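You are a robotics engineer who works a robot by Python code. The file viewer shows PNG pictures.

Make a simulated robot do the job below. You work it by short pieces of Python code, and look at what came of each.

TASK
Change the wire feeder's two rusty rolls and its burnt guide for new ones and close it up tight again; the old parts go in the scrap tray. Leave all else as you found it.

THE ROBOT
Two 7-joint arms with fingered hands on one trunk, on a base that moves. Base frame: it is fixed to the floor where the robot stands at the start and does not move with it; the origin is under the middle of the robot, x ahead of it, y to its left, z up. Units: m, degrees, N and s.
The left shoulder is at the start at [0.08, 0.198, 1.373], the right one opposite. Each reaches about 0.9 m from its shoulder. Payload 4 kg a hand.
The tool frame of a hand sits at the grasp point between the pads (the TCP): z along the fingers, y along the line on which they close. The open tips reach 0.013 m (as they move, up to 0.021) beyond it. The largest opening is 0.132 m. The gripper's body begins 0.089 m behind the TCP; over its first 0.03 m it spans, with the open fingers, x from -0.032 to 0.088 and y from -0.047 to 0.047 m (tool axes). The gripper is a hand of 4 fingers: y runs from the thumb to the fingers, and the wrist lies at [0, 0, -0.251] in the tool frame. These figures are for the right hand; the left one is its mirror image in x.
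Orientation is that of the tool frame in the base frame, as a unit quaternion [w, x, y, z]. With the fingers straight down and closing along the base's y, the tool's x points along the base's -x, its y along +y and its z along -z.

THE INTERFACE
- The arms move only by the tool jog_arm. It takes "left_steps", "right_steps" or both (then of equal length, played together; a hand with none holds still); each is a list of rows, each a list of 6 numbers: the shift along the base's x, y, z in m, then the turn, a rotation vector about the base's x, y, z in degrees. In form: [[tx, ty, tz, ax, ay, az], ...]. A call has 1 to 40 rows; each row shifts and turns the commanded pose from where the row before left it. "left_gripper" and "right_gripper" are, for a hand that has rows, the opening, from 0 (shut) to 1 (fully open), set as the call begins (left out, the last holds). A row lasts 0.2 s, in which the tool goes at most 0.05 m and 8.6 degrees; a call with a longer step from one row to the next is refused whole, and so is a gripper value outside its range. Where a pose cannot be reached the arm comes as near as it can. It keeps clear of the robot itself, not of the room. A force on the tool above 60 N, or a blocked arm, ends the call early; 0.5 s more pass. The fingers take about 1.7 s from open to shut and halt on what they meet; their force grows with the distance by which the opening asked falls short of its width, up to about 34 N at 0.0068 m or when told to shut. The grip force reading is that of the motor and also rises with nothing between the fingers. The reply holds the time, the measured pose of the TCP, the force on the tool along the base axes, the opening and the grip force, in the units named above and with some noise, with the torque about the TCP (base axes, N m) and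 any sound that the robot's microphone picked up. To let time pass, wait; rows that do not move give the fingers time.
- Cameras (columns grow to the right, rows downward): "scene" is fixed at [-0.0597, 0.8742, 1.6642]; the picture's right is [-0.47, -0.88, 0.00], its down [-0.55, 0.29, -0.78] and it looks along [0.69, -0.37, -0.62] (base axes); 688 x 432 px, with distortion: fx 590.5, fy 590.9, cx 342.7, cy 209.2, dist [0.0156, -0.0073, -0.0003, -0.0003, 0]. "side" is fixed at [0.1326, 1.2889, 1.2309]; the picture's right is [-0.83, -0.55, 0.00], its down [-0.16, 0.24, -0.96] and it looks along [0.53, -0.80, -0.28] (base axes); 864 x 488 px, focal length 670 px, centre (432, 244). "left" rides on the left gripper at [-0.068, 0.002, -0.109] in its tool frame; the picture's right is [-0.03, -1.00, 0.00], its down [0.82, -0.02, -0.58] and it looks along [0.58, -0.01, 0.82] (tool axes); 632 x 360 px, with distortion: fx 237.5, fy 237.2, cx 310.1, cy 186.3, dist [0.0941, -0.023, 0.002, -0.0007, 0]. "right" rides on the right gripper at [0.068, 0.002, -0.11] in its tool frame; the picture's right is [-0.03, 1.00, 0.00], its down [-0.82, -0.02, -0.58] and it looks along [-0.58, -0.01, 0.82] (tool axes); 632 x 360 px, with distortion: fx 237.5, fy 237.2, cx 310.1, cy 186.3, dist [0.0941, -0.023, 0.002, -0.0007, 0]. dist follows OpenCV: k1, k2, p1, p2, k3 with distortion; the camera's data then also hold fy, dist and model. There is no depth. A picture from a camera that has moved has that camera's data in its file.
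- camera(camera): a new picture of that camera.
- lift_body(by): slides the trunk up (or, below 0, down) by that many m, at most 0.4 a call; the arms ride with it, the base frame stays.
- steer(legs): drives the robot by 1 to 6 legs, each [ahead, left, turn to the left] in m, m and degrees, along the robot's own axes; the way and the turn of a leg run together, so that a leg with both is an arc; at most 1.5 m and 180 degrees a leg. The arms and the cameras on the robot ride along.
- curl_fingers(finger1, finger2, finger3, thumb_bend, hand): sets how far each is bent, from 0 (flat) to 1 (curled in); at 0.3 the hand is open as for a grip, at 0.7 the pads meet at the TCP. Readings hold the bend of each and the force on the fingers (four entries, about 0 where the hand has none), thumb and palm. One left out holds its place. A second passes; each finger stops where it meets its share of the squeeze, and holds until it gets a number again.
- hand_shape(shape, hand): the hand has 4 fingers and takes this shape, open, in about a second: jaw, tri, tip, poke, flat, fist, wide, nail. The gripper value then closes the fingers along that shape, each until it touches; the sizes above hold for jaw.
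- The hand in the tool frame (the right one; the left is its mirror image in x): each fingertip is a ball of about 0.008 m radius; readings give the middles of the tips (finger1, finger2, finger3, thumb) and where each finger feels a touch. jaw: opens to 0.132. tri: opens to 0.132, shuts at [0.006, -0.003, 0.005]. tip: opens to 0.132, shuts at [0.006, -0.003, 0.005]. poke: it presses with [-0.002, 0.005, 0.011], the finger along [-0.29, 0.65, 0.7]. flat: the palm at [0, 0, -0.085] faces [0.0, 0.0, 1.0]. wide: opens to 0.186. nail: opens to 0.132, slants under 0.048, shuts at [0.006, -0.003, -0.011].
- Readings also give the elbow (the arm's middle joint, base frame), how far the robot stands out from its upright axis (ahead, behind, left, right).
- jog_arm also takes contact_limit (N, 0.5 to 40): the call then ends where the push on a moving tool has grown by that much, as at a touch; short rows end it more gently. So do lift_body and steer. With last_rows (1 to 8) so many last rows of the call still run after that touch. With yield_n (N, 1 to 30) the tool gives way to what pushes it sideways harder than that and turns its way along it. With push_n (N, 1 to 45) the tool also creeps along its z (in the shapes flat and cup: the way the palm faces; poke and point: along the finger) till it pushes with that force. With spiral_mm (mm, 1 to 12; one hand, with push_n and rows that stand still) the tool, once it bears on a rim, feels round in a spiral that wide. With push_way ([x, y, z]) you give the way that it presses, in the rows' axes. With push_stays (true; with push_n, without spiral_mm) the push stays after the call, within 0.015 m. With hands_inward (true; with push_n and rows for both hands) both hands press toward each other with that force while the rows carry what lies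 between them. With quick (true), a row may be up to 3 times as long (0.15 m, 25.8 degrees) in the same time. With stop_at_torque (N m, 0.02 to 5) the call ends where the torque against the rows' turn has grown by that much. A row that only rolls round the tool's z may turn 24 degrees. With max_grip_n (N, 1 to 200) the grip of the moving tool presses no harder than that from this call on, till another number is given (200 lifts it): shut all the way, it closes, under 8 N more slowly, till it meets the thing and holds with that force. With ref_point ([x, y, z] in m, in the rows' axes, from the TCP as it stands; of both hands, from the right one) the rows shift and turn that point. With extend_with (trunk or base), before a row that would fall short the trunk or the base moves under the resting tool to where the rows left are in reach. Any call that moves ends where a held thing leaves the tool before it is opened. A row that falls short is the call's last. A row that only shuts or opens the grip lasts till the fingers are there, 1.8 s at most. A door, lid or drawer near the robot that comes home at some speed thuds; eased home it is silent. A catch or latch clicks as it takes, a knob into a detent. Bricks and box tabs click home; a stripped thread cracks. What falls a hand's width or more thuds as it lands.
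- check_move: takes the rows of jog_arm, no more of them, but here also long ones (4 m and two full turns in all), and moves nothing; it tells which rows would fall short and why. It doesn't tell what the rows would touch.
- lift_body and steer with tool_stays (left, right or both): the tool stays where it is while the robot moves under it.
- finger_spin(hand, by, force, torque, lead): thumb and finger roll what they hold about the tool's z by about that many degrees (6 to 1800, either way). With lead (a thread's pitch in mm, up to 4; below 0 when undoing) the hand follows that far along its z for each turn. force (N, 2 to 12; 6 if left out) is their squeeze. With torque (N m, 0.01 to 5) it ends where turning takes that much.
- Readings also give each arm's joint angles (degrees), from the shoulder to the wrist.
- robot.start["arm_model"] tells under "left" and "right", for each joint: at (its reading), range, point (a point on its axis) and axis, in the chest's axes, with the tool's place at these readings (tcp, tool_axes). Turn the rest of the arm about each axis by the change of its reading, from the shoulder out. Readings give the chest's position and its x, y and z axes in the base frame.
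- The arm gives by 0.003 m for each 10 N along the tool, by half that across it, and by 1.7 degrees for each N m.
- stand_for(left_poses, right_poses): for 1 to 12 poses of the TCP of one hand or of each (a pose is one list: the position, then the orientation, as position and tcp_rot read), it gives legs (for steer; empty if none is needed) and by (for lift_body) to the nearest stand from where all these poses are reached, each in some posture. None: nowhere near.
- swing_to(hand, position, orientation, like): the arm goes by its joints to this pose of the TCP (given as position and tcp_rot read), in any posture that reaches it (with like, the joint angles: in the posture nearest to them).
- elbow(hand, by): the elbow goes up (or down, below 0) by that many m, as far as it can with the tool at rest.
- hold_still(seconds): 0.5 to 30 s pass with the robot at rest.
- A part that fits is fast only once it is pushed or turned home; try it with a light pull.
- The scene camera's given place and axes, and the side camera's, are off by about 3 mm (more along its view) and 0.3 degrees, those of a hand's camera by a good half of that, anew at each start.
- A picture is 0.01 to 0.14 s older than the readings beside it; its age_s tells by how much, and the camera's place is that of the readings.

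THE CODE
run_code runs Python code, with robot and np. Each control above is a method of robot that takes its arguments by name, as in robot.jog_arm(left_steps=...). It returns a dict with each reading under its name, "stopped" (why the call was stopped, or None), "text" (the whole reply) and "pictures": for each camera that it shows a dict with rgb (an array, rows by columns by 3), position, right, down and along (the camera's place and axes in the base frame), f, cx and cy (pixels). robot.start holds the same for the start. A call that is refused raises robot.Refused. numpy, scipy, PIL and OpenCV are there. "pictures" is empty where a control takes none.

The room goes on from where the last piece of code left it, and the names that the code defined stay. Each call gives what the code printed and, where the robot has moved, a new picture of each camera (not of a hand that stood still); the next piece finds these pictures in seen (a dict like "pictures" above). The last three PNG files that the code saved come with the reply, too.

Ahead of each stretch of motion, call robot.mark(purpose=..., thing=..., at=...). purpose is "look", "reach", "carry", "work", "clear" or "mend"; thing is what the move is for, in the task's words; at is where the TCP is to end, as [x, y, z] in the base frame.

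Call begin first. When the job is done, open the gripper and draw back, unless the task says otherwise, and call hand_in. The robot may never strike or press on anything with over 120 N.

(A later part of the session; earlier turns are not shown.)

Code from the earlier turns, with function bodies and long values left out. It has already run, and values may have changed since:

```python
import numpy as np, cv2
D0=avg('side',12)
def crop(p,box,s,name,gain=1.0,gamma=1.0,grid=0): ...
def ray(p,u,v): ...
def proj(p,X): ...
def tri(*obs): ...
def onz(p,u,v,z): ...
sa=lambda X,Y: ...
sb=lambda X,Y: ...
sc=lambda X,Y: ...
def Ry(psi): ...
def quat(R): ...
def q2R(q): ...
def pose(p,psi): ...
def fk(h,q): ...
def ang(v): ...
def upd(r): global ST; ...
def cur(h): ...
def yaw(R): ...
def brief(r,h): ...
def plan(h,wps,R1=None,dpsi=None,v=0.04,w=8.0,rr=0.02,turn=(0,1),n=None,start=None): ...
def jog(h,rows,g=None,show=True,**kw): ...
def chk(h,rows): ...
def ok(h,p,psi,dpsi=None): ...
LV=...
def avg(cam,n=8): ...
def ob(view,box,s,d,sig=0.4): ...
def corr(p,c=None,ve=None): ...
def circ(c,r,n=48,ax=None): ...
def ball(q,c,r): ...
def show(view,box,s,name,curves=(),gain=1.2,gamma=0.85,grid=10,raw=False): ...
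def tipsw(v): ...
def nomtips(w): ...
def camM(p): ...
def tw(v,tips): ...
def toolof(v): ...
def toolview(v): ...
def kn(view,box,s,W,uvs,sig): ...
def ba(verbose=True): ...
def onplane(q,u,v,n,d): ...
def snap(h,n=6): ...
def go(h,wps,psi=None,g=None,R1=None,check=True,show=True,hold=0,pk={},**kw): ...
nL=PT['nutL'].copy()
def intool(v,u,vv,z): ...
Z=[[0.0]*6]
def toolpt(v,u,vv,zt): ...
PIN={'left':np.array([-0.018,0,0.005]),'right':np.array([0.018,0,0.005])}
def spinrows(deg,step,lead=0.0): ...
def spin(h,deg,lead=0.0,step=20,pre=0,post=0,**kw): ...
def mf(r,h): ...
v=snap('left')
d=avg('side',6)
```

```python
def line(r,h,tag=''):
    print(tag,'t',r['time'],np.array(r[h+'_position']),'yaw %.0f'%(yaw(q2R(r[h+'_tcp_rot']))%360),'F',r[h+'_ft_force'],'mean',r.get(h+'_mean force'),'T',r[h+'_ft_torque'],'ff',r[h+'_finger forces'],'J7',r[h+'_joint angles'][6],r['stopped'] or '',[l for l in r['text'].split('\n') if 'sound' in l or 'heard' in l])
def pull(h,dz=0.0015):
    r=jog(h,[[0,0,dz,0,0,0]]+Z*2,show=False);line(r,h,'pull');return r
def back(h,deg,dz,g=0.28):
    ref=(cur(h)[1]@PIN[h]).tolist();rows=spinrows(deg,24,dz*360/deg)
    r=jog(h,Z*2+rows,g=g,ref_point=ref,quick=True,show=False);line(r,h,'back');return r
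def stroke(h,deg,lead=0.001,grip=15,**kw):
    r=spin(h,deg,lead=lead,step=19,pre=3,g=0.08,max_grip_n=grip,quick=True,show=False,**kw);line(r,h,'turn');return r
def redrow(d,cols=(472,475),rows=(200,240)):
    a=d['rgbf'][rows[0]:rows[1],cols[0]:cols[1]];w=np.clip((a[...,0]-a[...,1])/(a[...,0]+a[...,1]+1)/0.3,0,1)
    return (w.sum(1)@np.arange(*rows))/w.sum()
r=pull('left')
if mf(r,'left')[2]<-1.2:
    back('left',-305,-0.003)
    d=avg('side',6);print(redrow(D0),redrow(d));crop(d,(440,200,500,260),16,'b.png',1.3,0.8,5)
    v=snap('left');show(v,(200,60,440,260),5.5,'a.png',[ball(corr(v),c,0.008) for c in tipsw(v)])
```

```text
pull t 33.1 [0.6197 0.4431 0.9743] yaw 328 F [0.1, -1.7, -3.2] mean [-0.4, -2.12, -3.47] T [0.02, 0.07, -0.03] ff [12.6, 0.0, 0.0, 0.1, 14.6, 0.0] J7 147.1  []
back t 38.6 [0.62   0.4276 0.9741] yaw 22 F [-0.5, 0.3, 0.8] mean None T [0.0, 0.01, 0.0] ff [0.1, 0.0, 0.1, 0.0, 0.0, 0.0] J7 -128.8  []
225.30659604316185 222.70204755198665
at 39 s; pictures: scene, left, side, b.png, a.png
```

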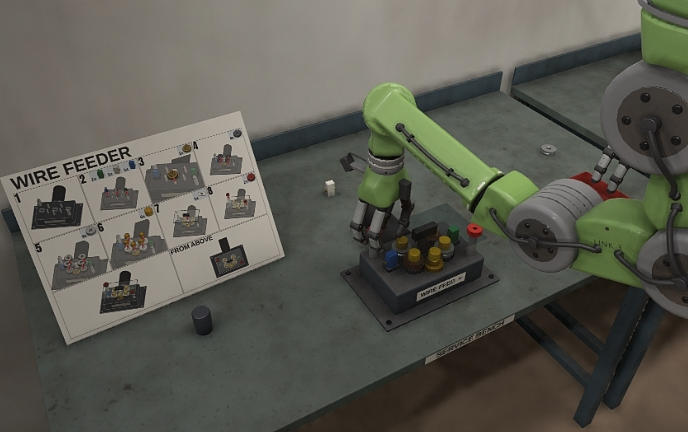

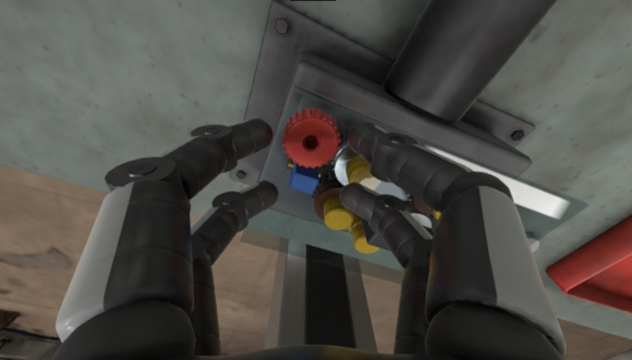

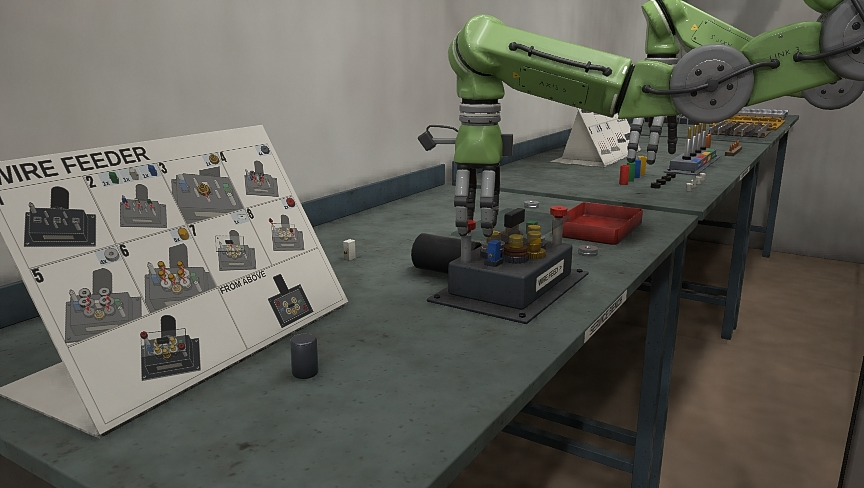

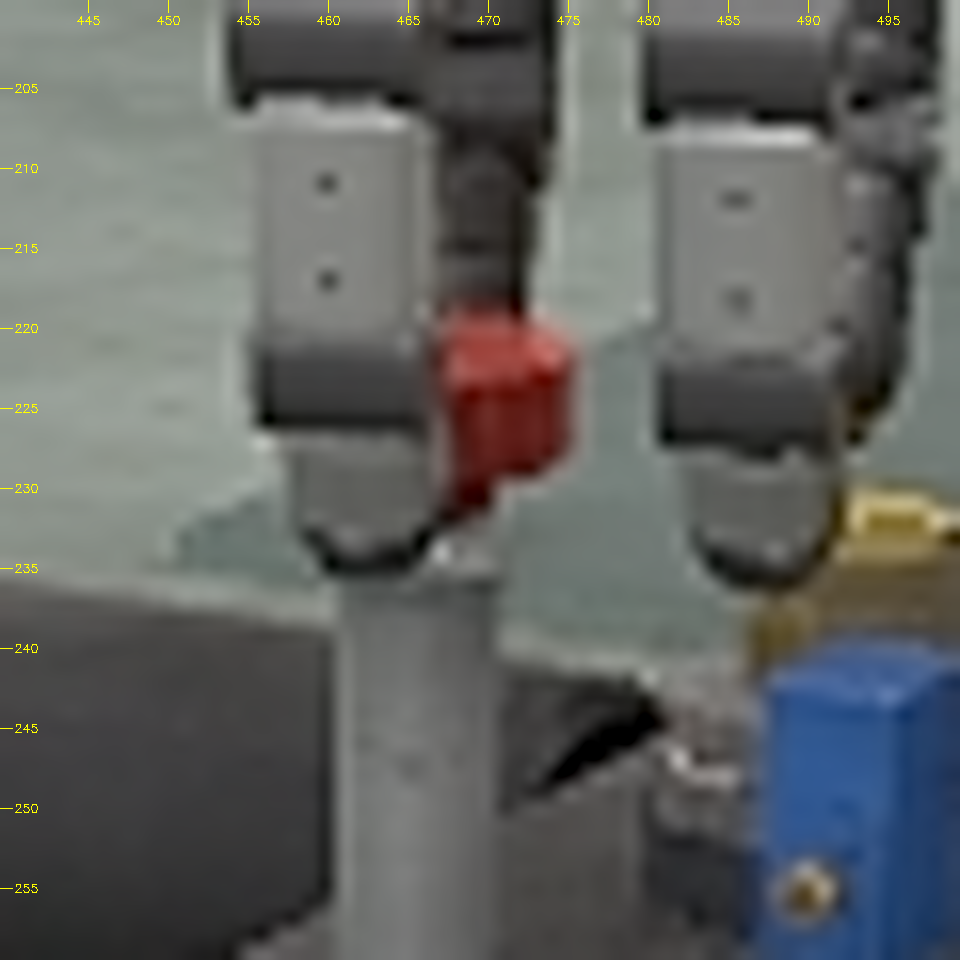

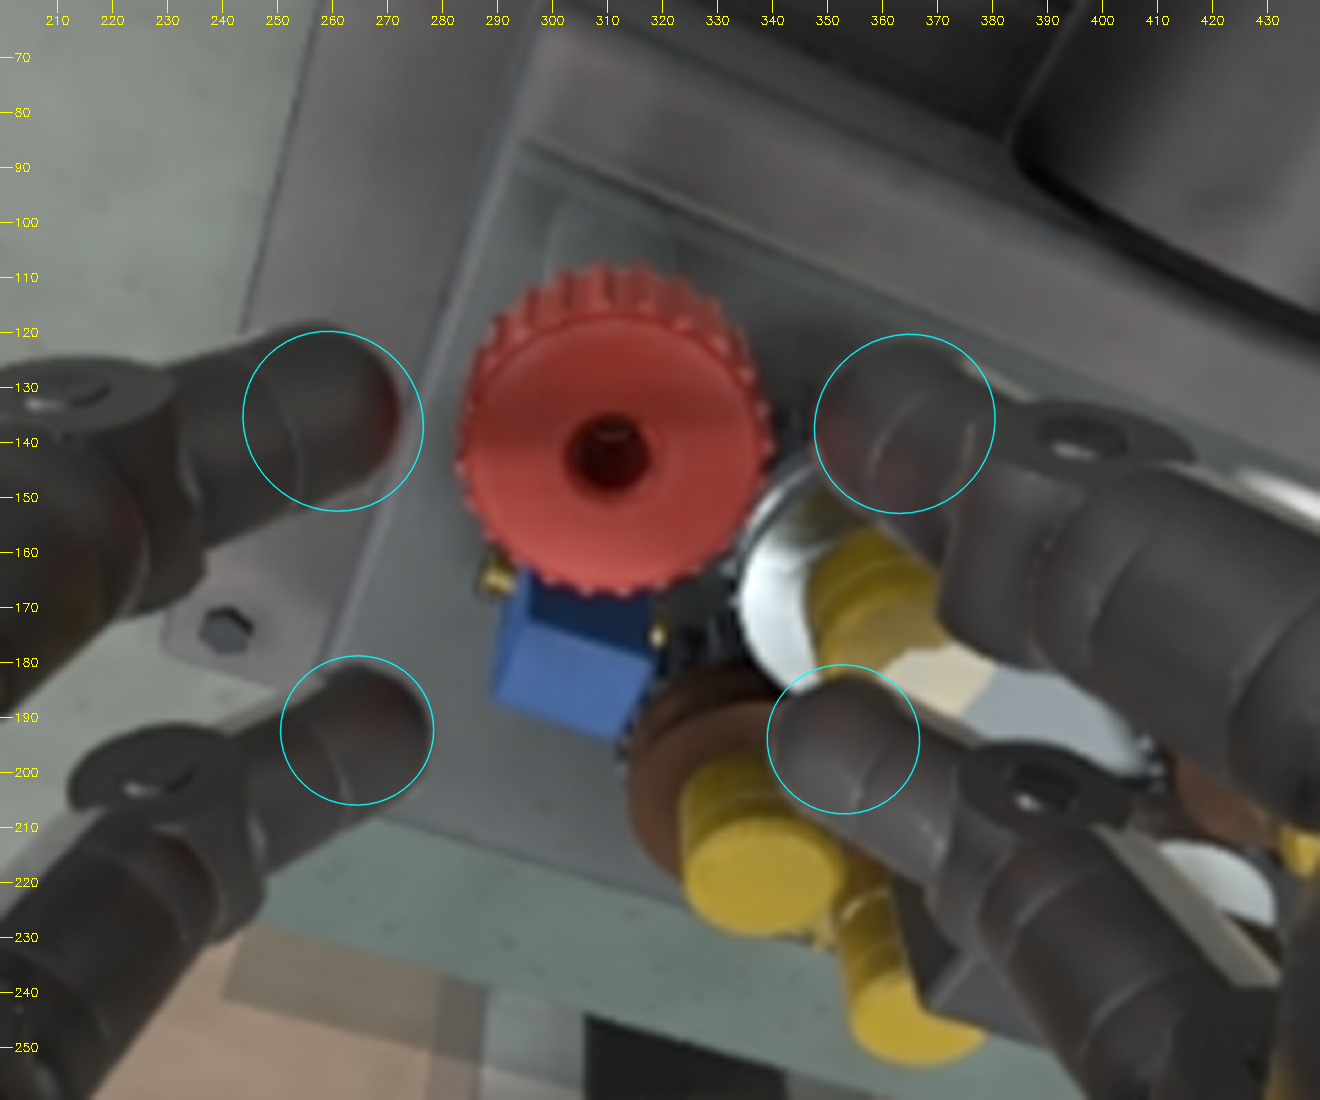

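```python
turned=444
def undo(h,n,deg=305,lead=0.0011):
    global turned
    for i in range(n):
        r=stroke(h,deg,lead);turned+=deg
        if r['stopped']: return 'stopped'
        r=pull(h)
        if mf(r,h)[2]>-1.2: return 'free?'
        r=back(h,-deg,-0.0015)
        if r['stopped']: return 'stopped'
    return 'still on'
print(undo('left',3),turned)
d=avg('side',6);crop(d,(440,200,500,260),16,'b.png',1.3,0.8,5)
v=snap('left');show(v,(200,60,440,260),5.5,'a.png',[ball(corr(v),c,0.008) for c in tipsw(v)])
```

```text
turn t 44.0 [0.6211 0.4441 0.9741] yaw 328 F [-1.1, -1.0, 0.7] mean None T [0.03, 0.01, -0.05] ff [13.1, 0.0, 0.0, 0.0, 15.3, 0.1] J7 146.9  []
pull t 44.8 [0.621  0.4443 0.9745] yaw 327 F [-0.3, -2.3, -2.5] mean [-0.92, -2.1, -1.54] T [0.06, 0.05, -0.1] ff [12.9, 0.0, 0.0, 0.0, 15.1, 0.0] J7 146.7  []
back t 49.5 [0.6195 0.4268 0.9753] yaw 22 F [0.0, -0.4, 0.3] mean None T [-0.01, 0.03, 0.03] ff [0.0, 0.0, 0.1, 0.0, 0.0, 0.2] J7 -128.9  []
turn t 54.5 [0.6219 0.4436 0.9763] yaw 328 F [-2.1, -2.9, 0.0] mean None T [0.02, 0.07, -0.08] ff [13.0, 0.0, 0.1, 0.0, 16.0, 0.0] J7 146.8  []
pull t 55.2 [0.6219 0.4435 0.9766] yaw 328 F [0.2, -1.1, -2.9] mean [0.04, -2.62, -2.48] T [0.02, 0.11, -0.03] ff [12.8, 0.1, 0.0, 0.1, 14.5, 0.1] J7 147.0  []
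back t 60.5 [0.6189 0.4276 0.9773] yaw 22 F [0.2, 0.6, 0.8] mean None T [-0.02, -0.03, 0.0] ff [0.1, 0.0, 0.0, 0.1, 0.1, 0.0] J7 -128.6  []
turn t 65.7 [0.6204 0.4437 0.978 ] yaw 328 F [-1.0, -3.6, -0.2] mean None T [-0.02, 0.04, -0.07] ff [12.3, 0.0, 0.0, 0.0, 15.7, 0.0] J7 146.8  []
pull t 66.4 [0.6211 0.4437 0.9794] yaw 328 F [0.1, -2.4, -3.0] mean [-0.24, -2.92, -2.14] T [0.05, 0.06, -0.04] ff [12.8, 0.1, 0.1, 0.1, 14.4, 0.0] J7 146.8  []
back t 71.0 [0.6187 0.4275 0.9783] yaw 22 F [0.4, -0.7, 0.3] mean None T [0.02, 0.03, -0.01] ff [0.0, 0.0, 0.0, 0.1, 0.0, 0.0] J7 -129.7  []
still on 1359
at 71 s; pictures: scene, left, side, b.png, a.png
```

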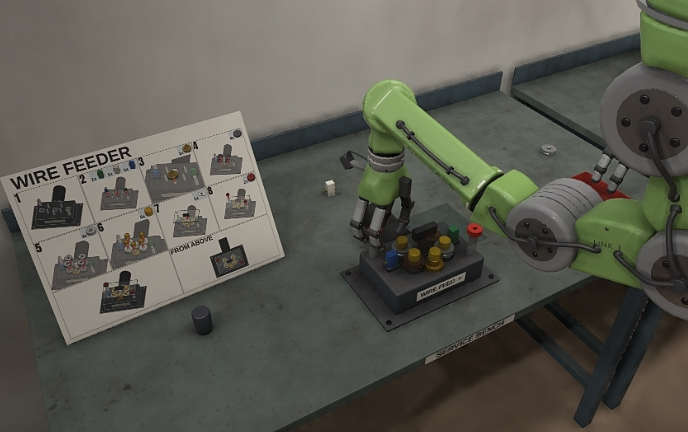

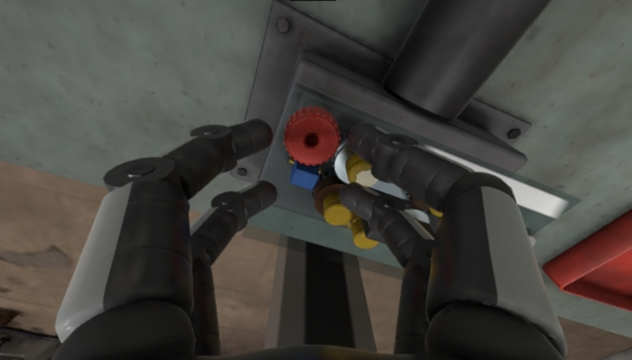

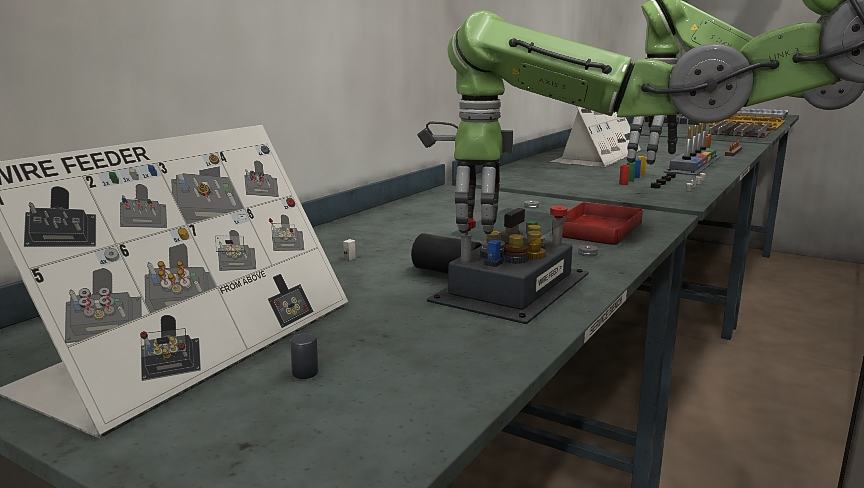

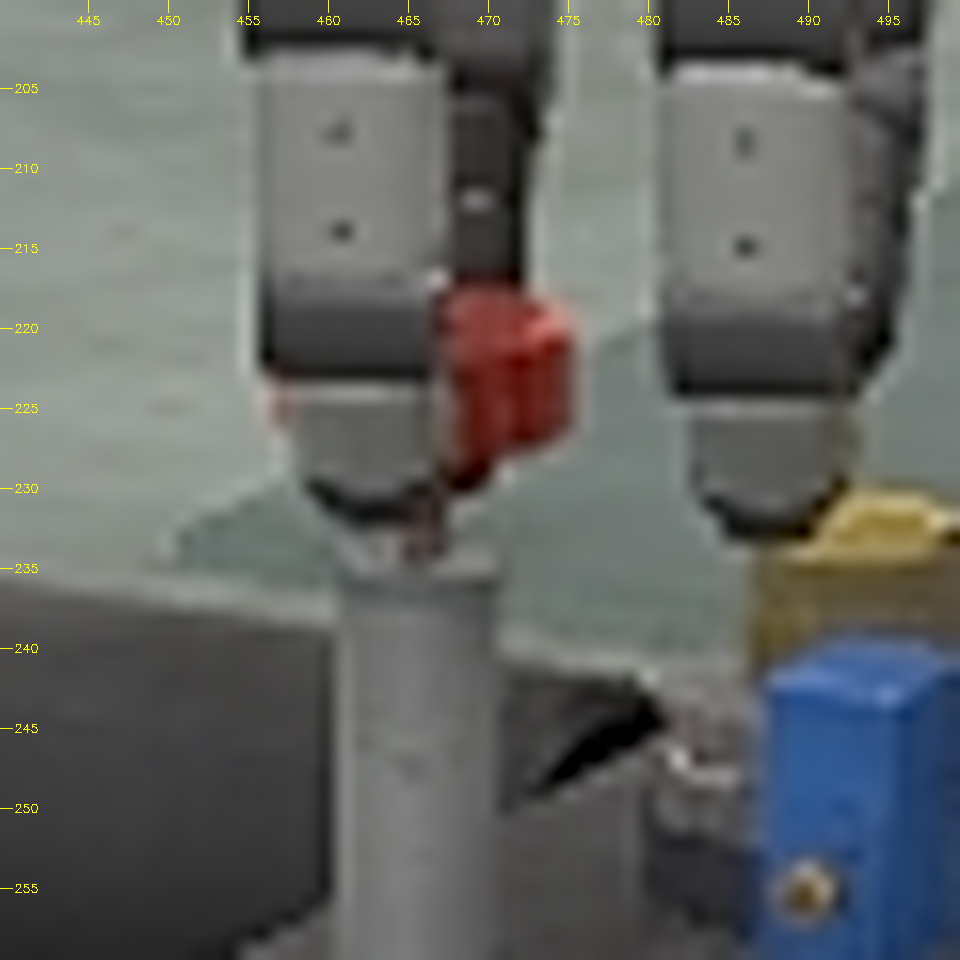

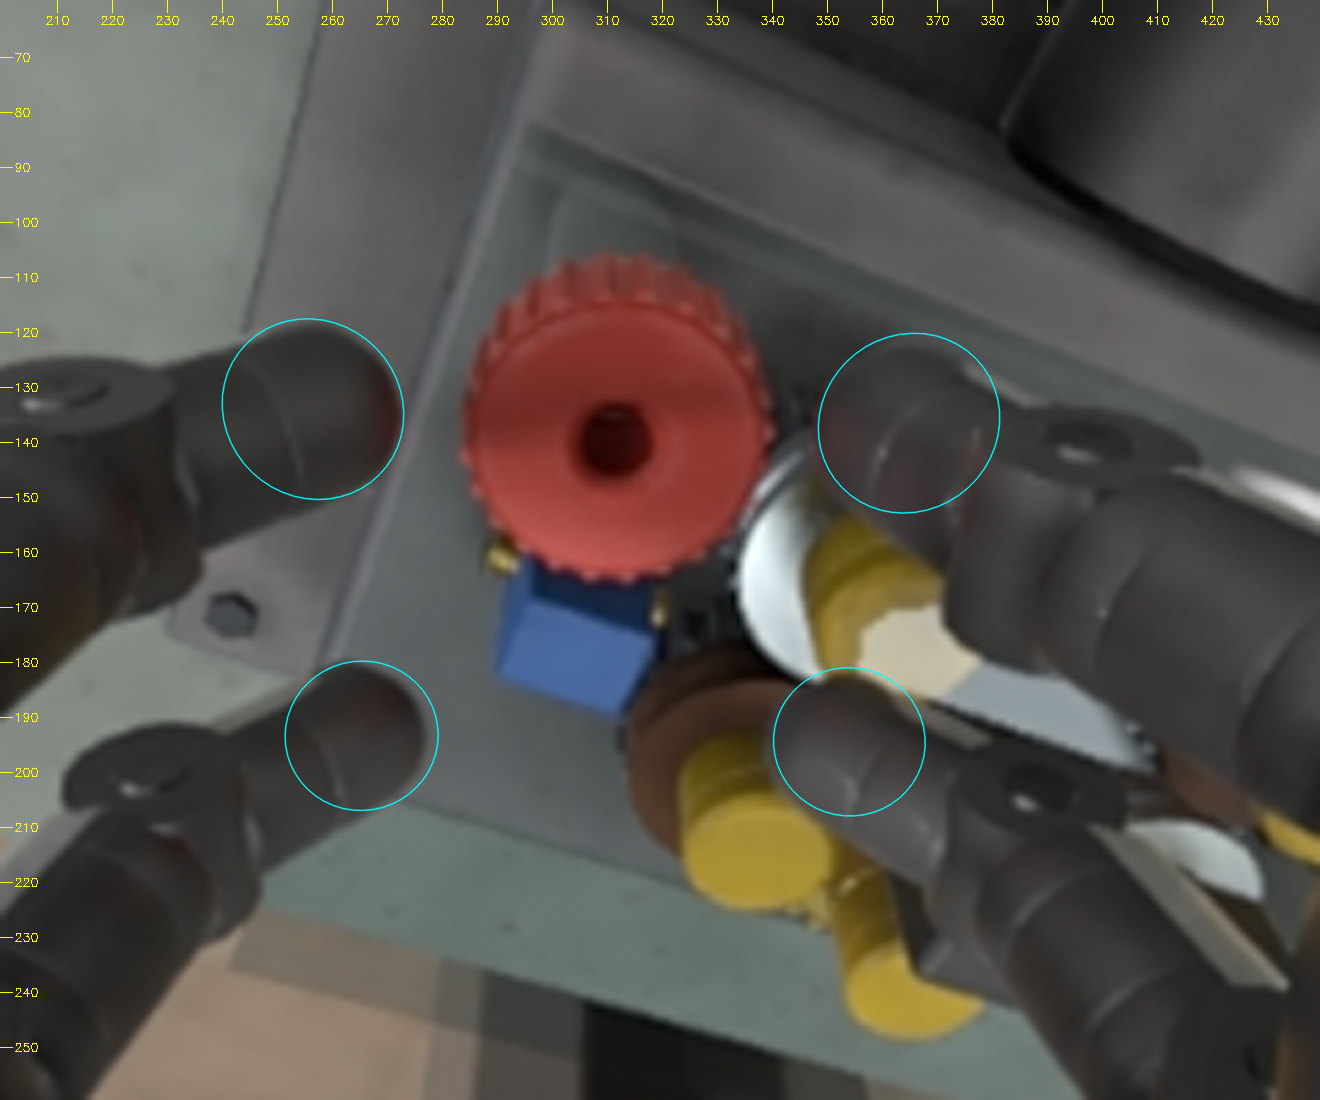

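```python
def stroke(h,deg,lead=0.001,grip=15,d0=(0,0,0),**kw):
    ref=(cur(h)[1]@PIN[h]).tolist()
    r=jog(h,[list(map(float,d0))+[0,0,0]]+Z*2+spinrows(deg,19,lead),g=0.08,max_grip_n=grip,quick=True,ref_point=ref,show=False,**kw);line(r,h,'turn');return r
def undo(h,n,deg=305,lead=0.001,d0=(0,0,0)):
    global turned
    for i in range(n):
        r=stroke(h,deg,lead,d0=d0 if i==0 else (0,0,0));turned+=deg
        if r['stopped']: return 'stopped'
        r=pull(h)
        if mf(r,h)[2]>-0.9: return 'free?'
        r=back(h,-deg,-0.002)
        if r['stopped']: return 'stopped'
    return 'still on'
print(undo('left',4,d0=(0,0,-0.002)),turned)
d=avg('side',6);crop(d,(440,200,500,260),16,'b.png',1.3,0.8,5)
v=snap('left');show(v,(200,60,440,260),5.5,'a.png',[ball(corr(v),c,0.008) for c in tipsw(v)])
```

```text
turn t 75.7 [0.6214 0.4439 0.9766] yaw 328 F [-0.4, -1.4, -0.9] mean None T [0.0, 0.01, -0.05] ff [13.4, 0.0, 0.0, 0.1, 14.9, 0.0] J7 147.0  []
pull t 76.3 [0.6212 0.4431 0.9795] yaw 328 F [0.6, -1.9, -4.4] mean [-0.58, -1.87, -3.18] T [0.02, 0.06, -0.04] ff [12.9, 0.0, 0.0, 0.1, 14.7, 0.0] J7 146.9  []
back t 81.0 [0.6186 0.4275 0.9778] yaw 22 F [0.5, 0.2, 0.1] mean None T [-0.03, -0.03, 0.03] ff [0.1, 0.0, 0.0, 0.0, 0.1, 0.0] J7 -129.8  []
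turn t 86.4 [0.6206 0.4439 0.9796] yaw 327 F [0.6, -1.6, 1.0] mean None T [-0.03, 0.02, -0.03] ff [13.9, 0.0, 0.1, 0.0, 15.6, 0.0] J7 146.5  []
pull t 87.2 [0.6203 0.4464 0.9824] yaw 327 F [0.1, -0.6, -0.4] mean [0.1, -0.05, -0.06] T [-0.01, 0.02, 0.0] ff [14.7, 0.0, 0.1, 0.0, 14.6, 0.0] J7 146.3  []
free? 1969
at 87 s; pictures: scene, left, side, b.png, a.png
```

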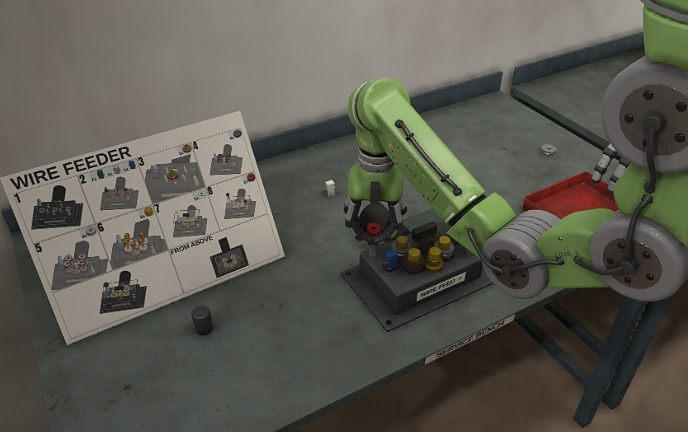

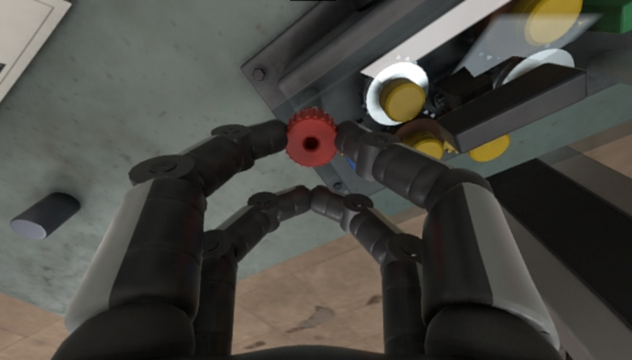

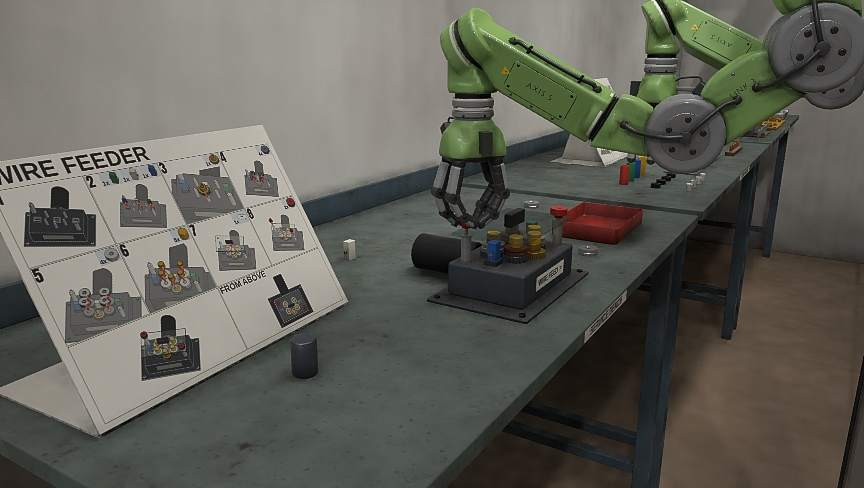

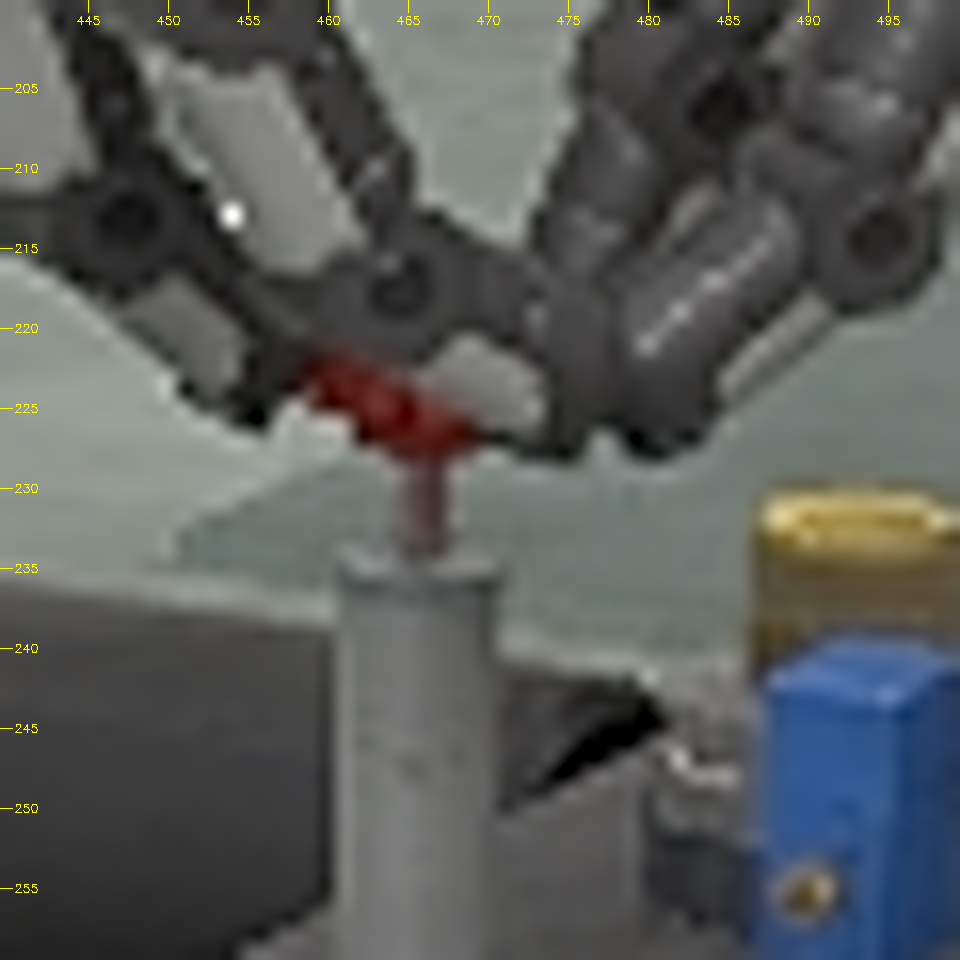

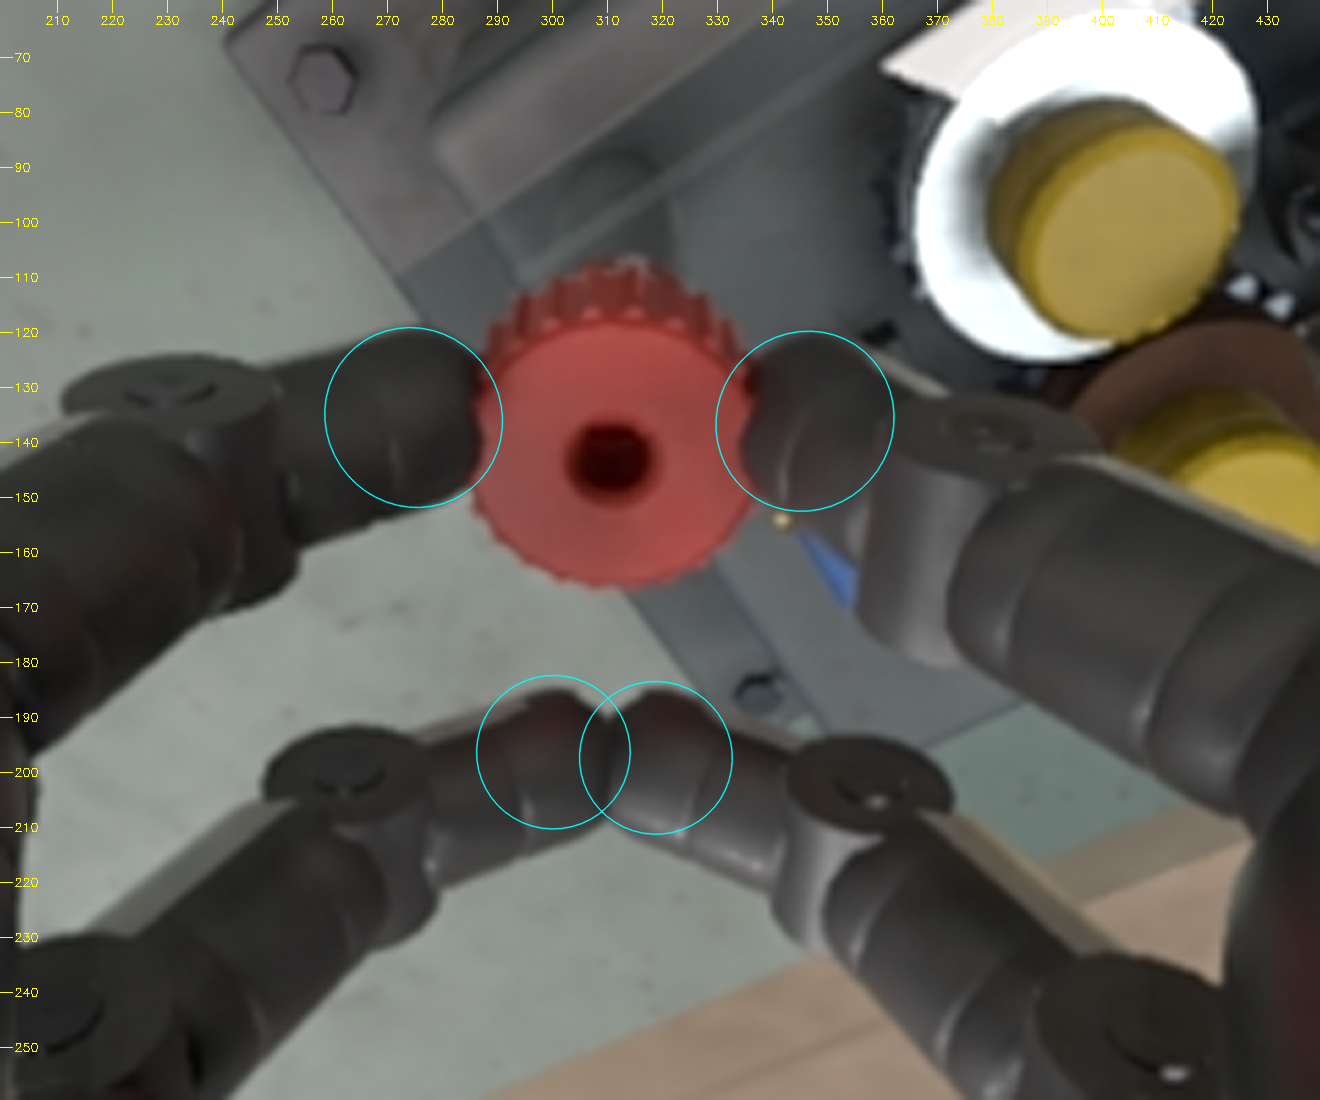

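```python
def tcp_for(h,pt,R): return np.array(pt,float)-R@PIN[h]
parkL=np.array([0.635,0.545])
robot.mark(purpose='carry',thing="the cover's left red nut",at=[parkL[0]+0.018,parkL[1],0.867])
p,_=cur('left')
r=go('left',[[p[0],p[1],1.003],[parkL[0]+0.018,parkL[1],0.995],[parkL[0]+0.018,parkL[1],0.874]],180,pk=dict(turn=(0.06,0.85),w=8.5,rr=0.04,dpsi=-147))
v=snap('left');show(v,(200,60,440,260),5.5,'a.png',[ball(corr(v),c,0.008) for c in tipsw(v)])
d=avg('side',6);u=proj(corr(d),[parkL[0],parkL[1],0.865])[0].astype(int);crop(d,(u[0]-35,u[1]-35,u[0]+35,u[1]+25),16,'b.png',1.3,0.8,5)
```

```text
left t 89.3 p [0.6332 0.4816 1.0001] yaw 293.4 z [-0.008 -0.004 -1.   ] F [0.6, 0.5, -0.1] T [0.03, 0.0, 0.0] w 0.0089 gf 14.7 stop stopped in row 9 (left hand): the held thing left the tool; the commanded pose is now the measured one
   ff [0.1, 0.0, 0.1, 0.0, 0.0, 0.0] tips [[-0.0179, 0.004, 0.0024], [0.0179, 0.0062, 0.0022], [0.0182, -0.0058, 0.0024], [-0.0193, -0.0089, 0.003]] J [20.1, -8.6, 60.1, 64.3, 112.0, 157.2, 115.3]
   > left joints allow a turn about the tool's z of: [310.0, -60.0]
   > heard: thud
   > stopped in row 9 (left hand): the held thing left the tool; the commanded pose is now the measured one
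at 92 s; pictures: scene, left, side, a.png, b.png
```

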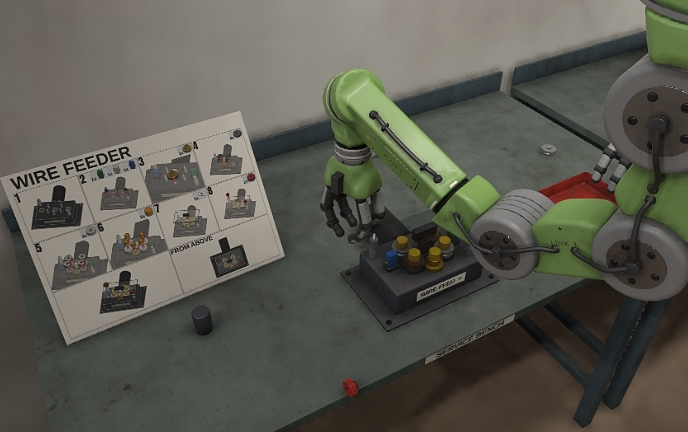

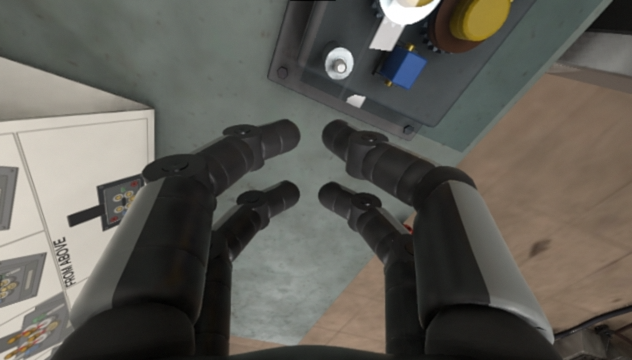

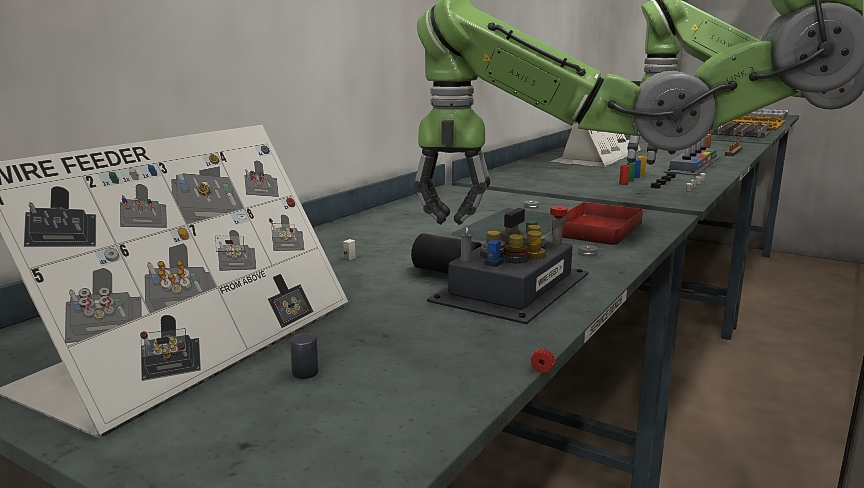

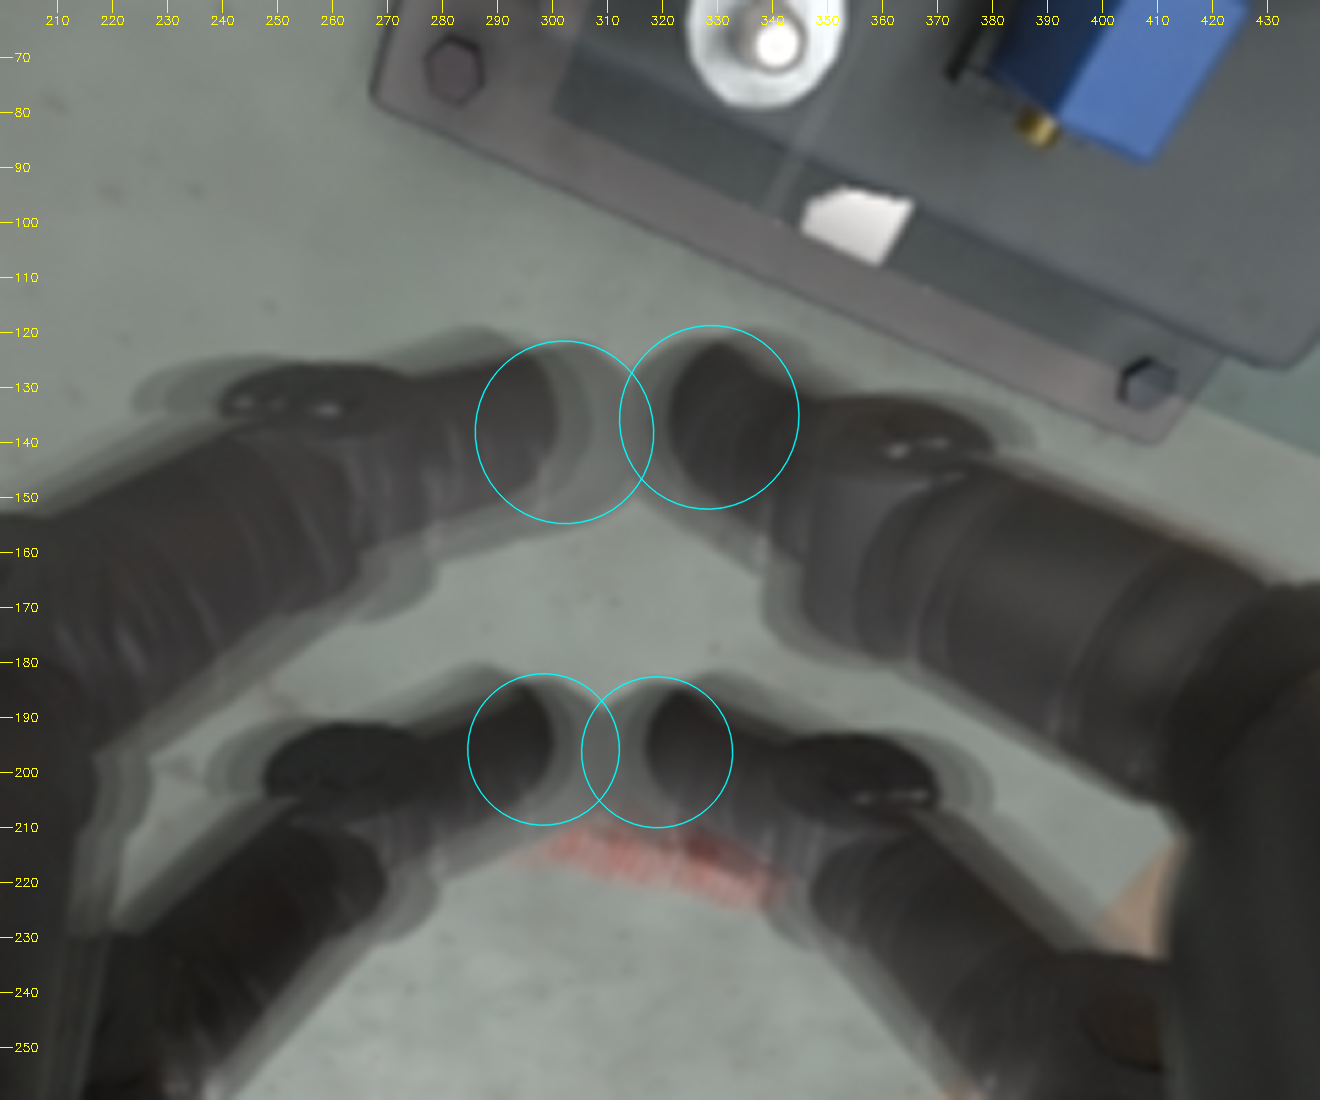

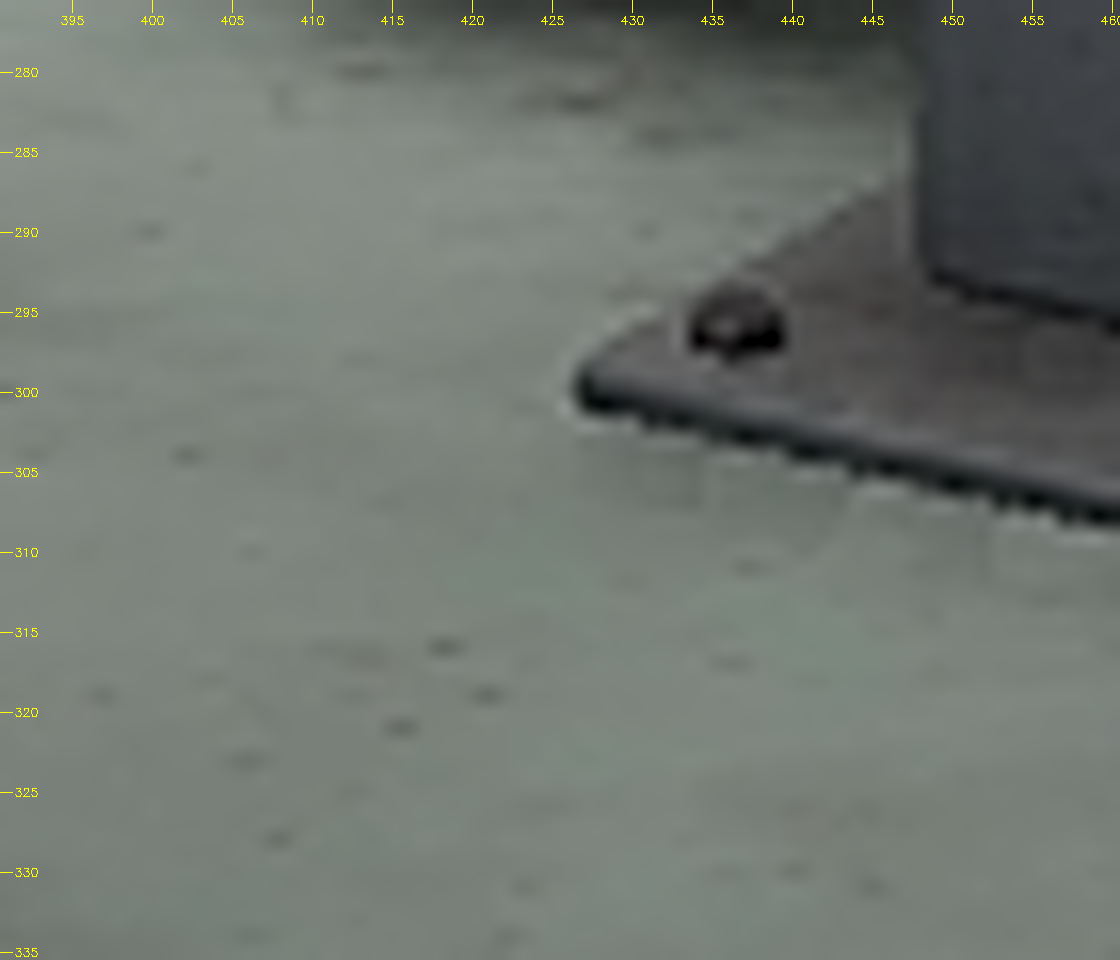

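```python
for i in range(3):
    s=robot.camera(camera='scene')['pictures']['scene'];d=robot.camera(camera='side')['pictures']['side']
    a=d['rgb'].astype(float);m=(a[...,0]-a[...,1]>60);m[:290]=False
    ys,xs=np.nonzero(m);print(len(xs),xs.mean() if len(xs) else None,ys.mean() if len(xs) else None)
r=upd(robot.hold_still(seconds=0.5));brief(r,'left')
v=snap('left',3);crop(v,(0,0,632,360),2.2,'a.png',1.2,0.85,20)
```

```text
347 524.7060518731988 357.2622478386167
347 524.6455331412104 357.2449567723343
345 524.568115942029 357.2173913043478
left t 92.5 p [0.6333 0.4817 0.9999] yaw 293.4 z [-0.009 -0.003 -1.   ] F [0.6, -0.7, 0.7] T [0.03, 0.02, -0.02] w 0.0101 gf 0.1 stop None
   ff [0.0, 0.0, 0.0, 0.1, 0.1, 0.0] tips [[-0.018, 0.0131, 0.0056], [0.0184, 0.0126, 0.0052], [0.018, -0.0127, 0.0044], [-0.0191, -0.0129, 0.0045]] J [20.1, -8.6, 60.1, 64.3, 112.0, 157.2, 115.3]
   > left_mean force: [0.16, 0.02, -0.19]
   > right_mean force: [0.06, -0.05, -0.17]
at 92 s; pictures: scene, side, a.png
```

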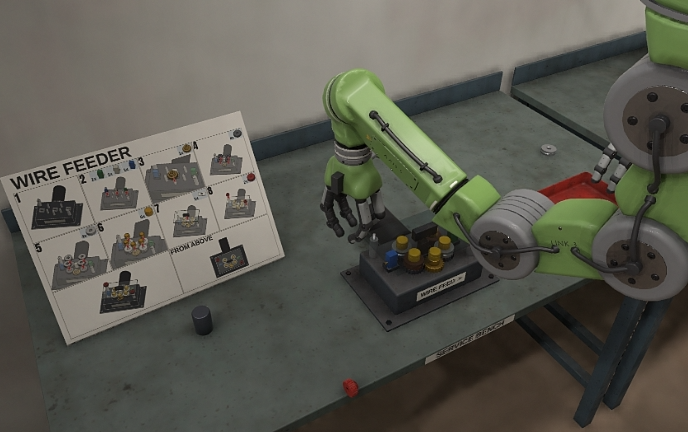

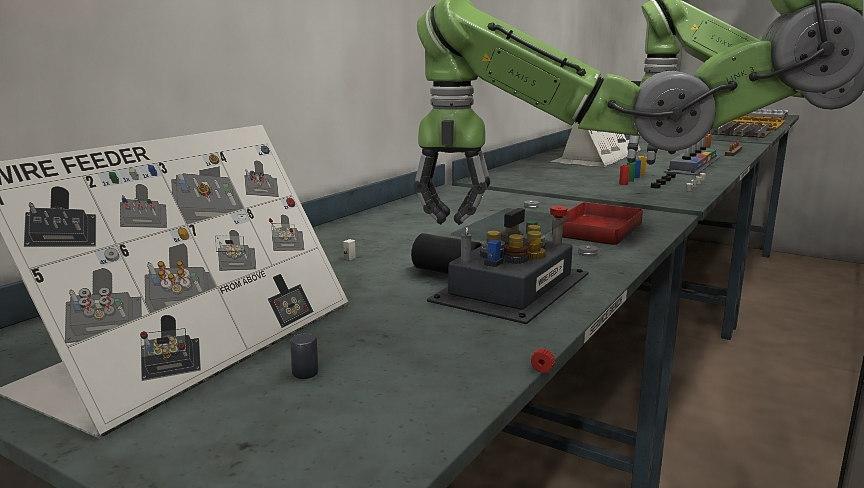

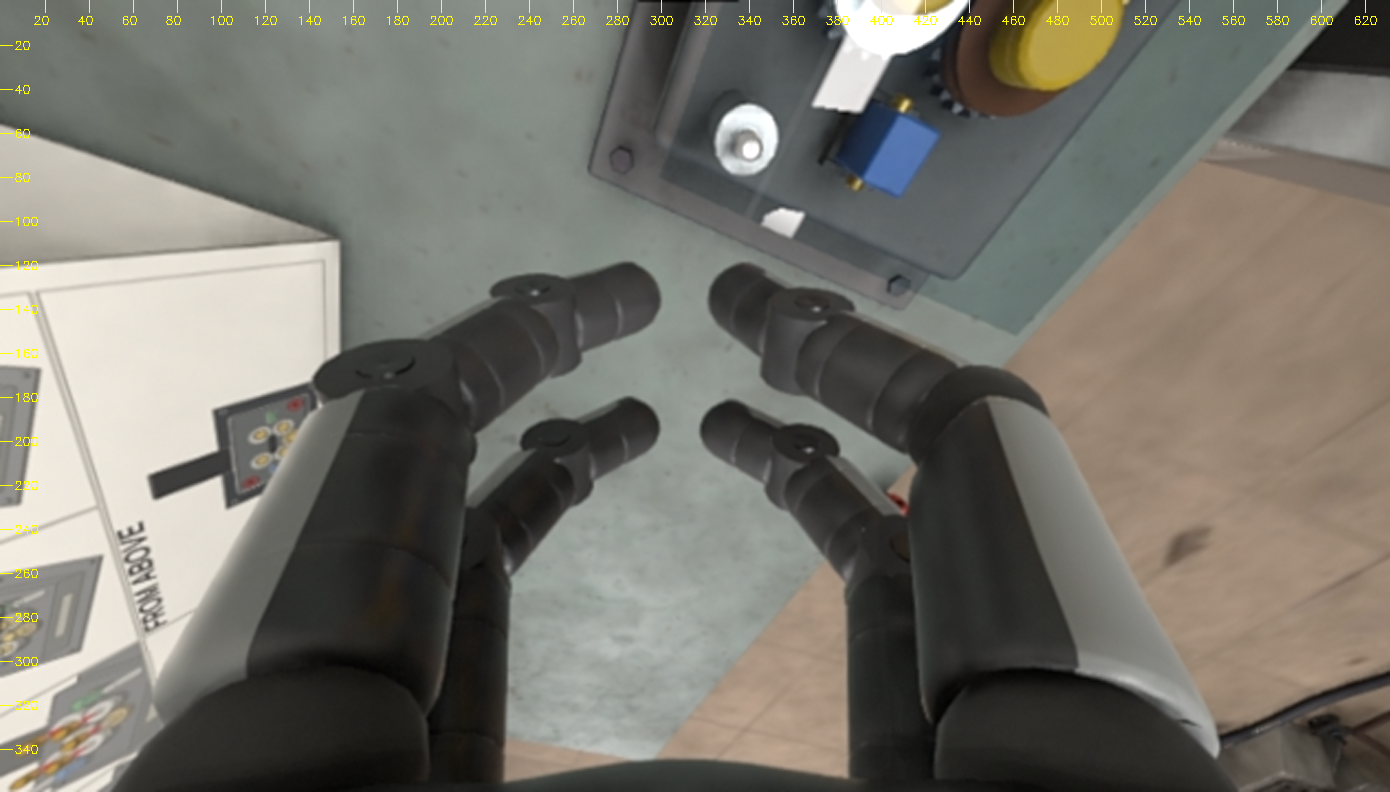

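```python
S3=avg('scene',12);D3=avg('side',12)
crop(S3,(330,368,375,408),24,'a.png',1.3,0.8,5);crop(D3,(518,338,572,386),22,'b.png',1.3,0.8,5)
v=snap('left',8);LV.append(v);crop(v,(380,200,440,260),16,'c.png',1.3,0.8,5)
```

```text
at 92 s; pictures: a.png, b.png, c.png
```

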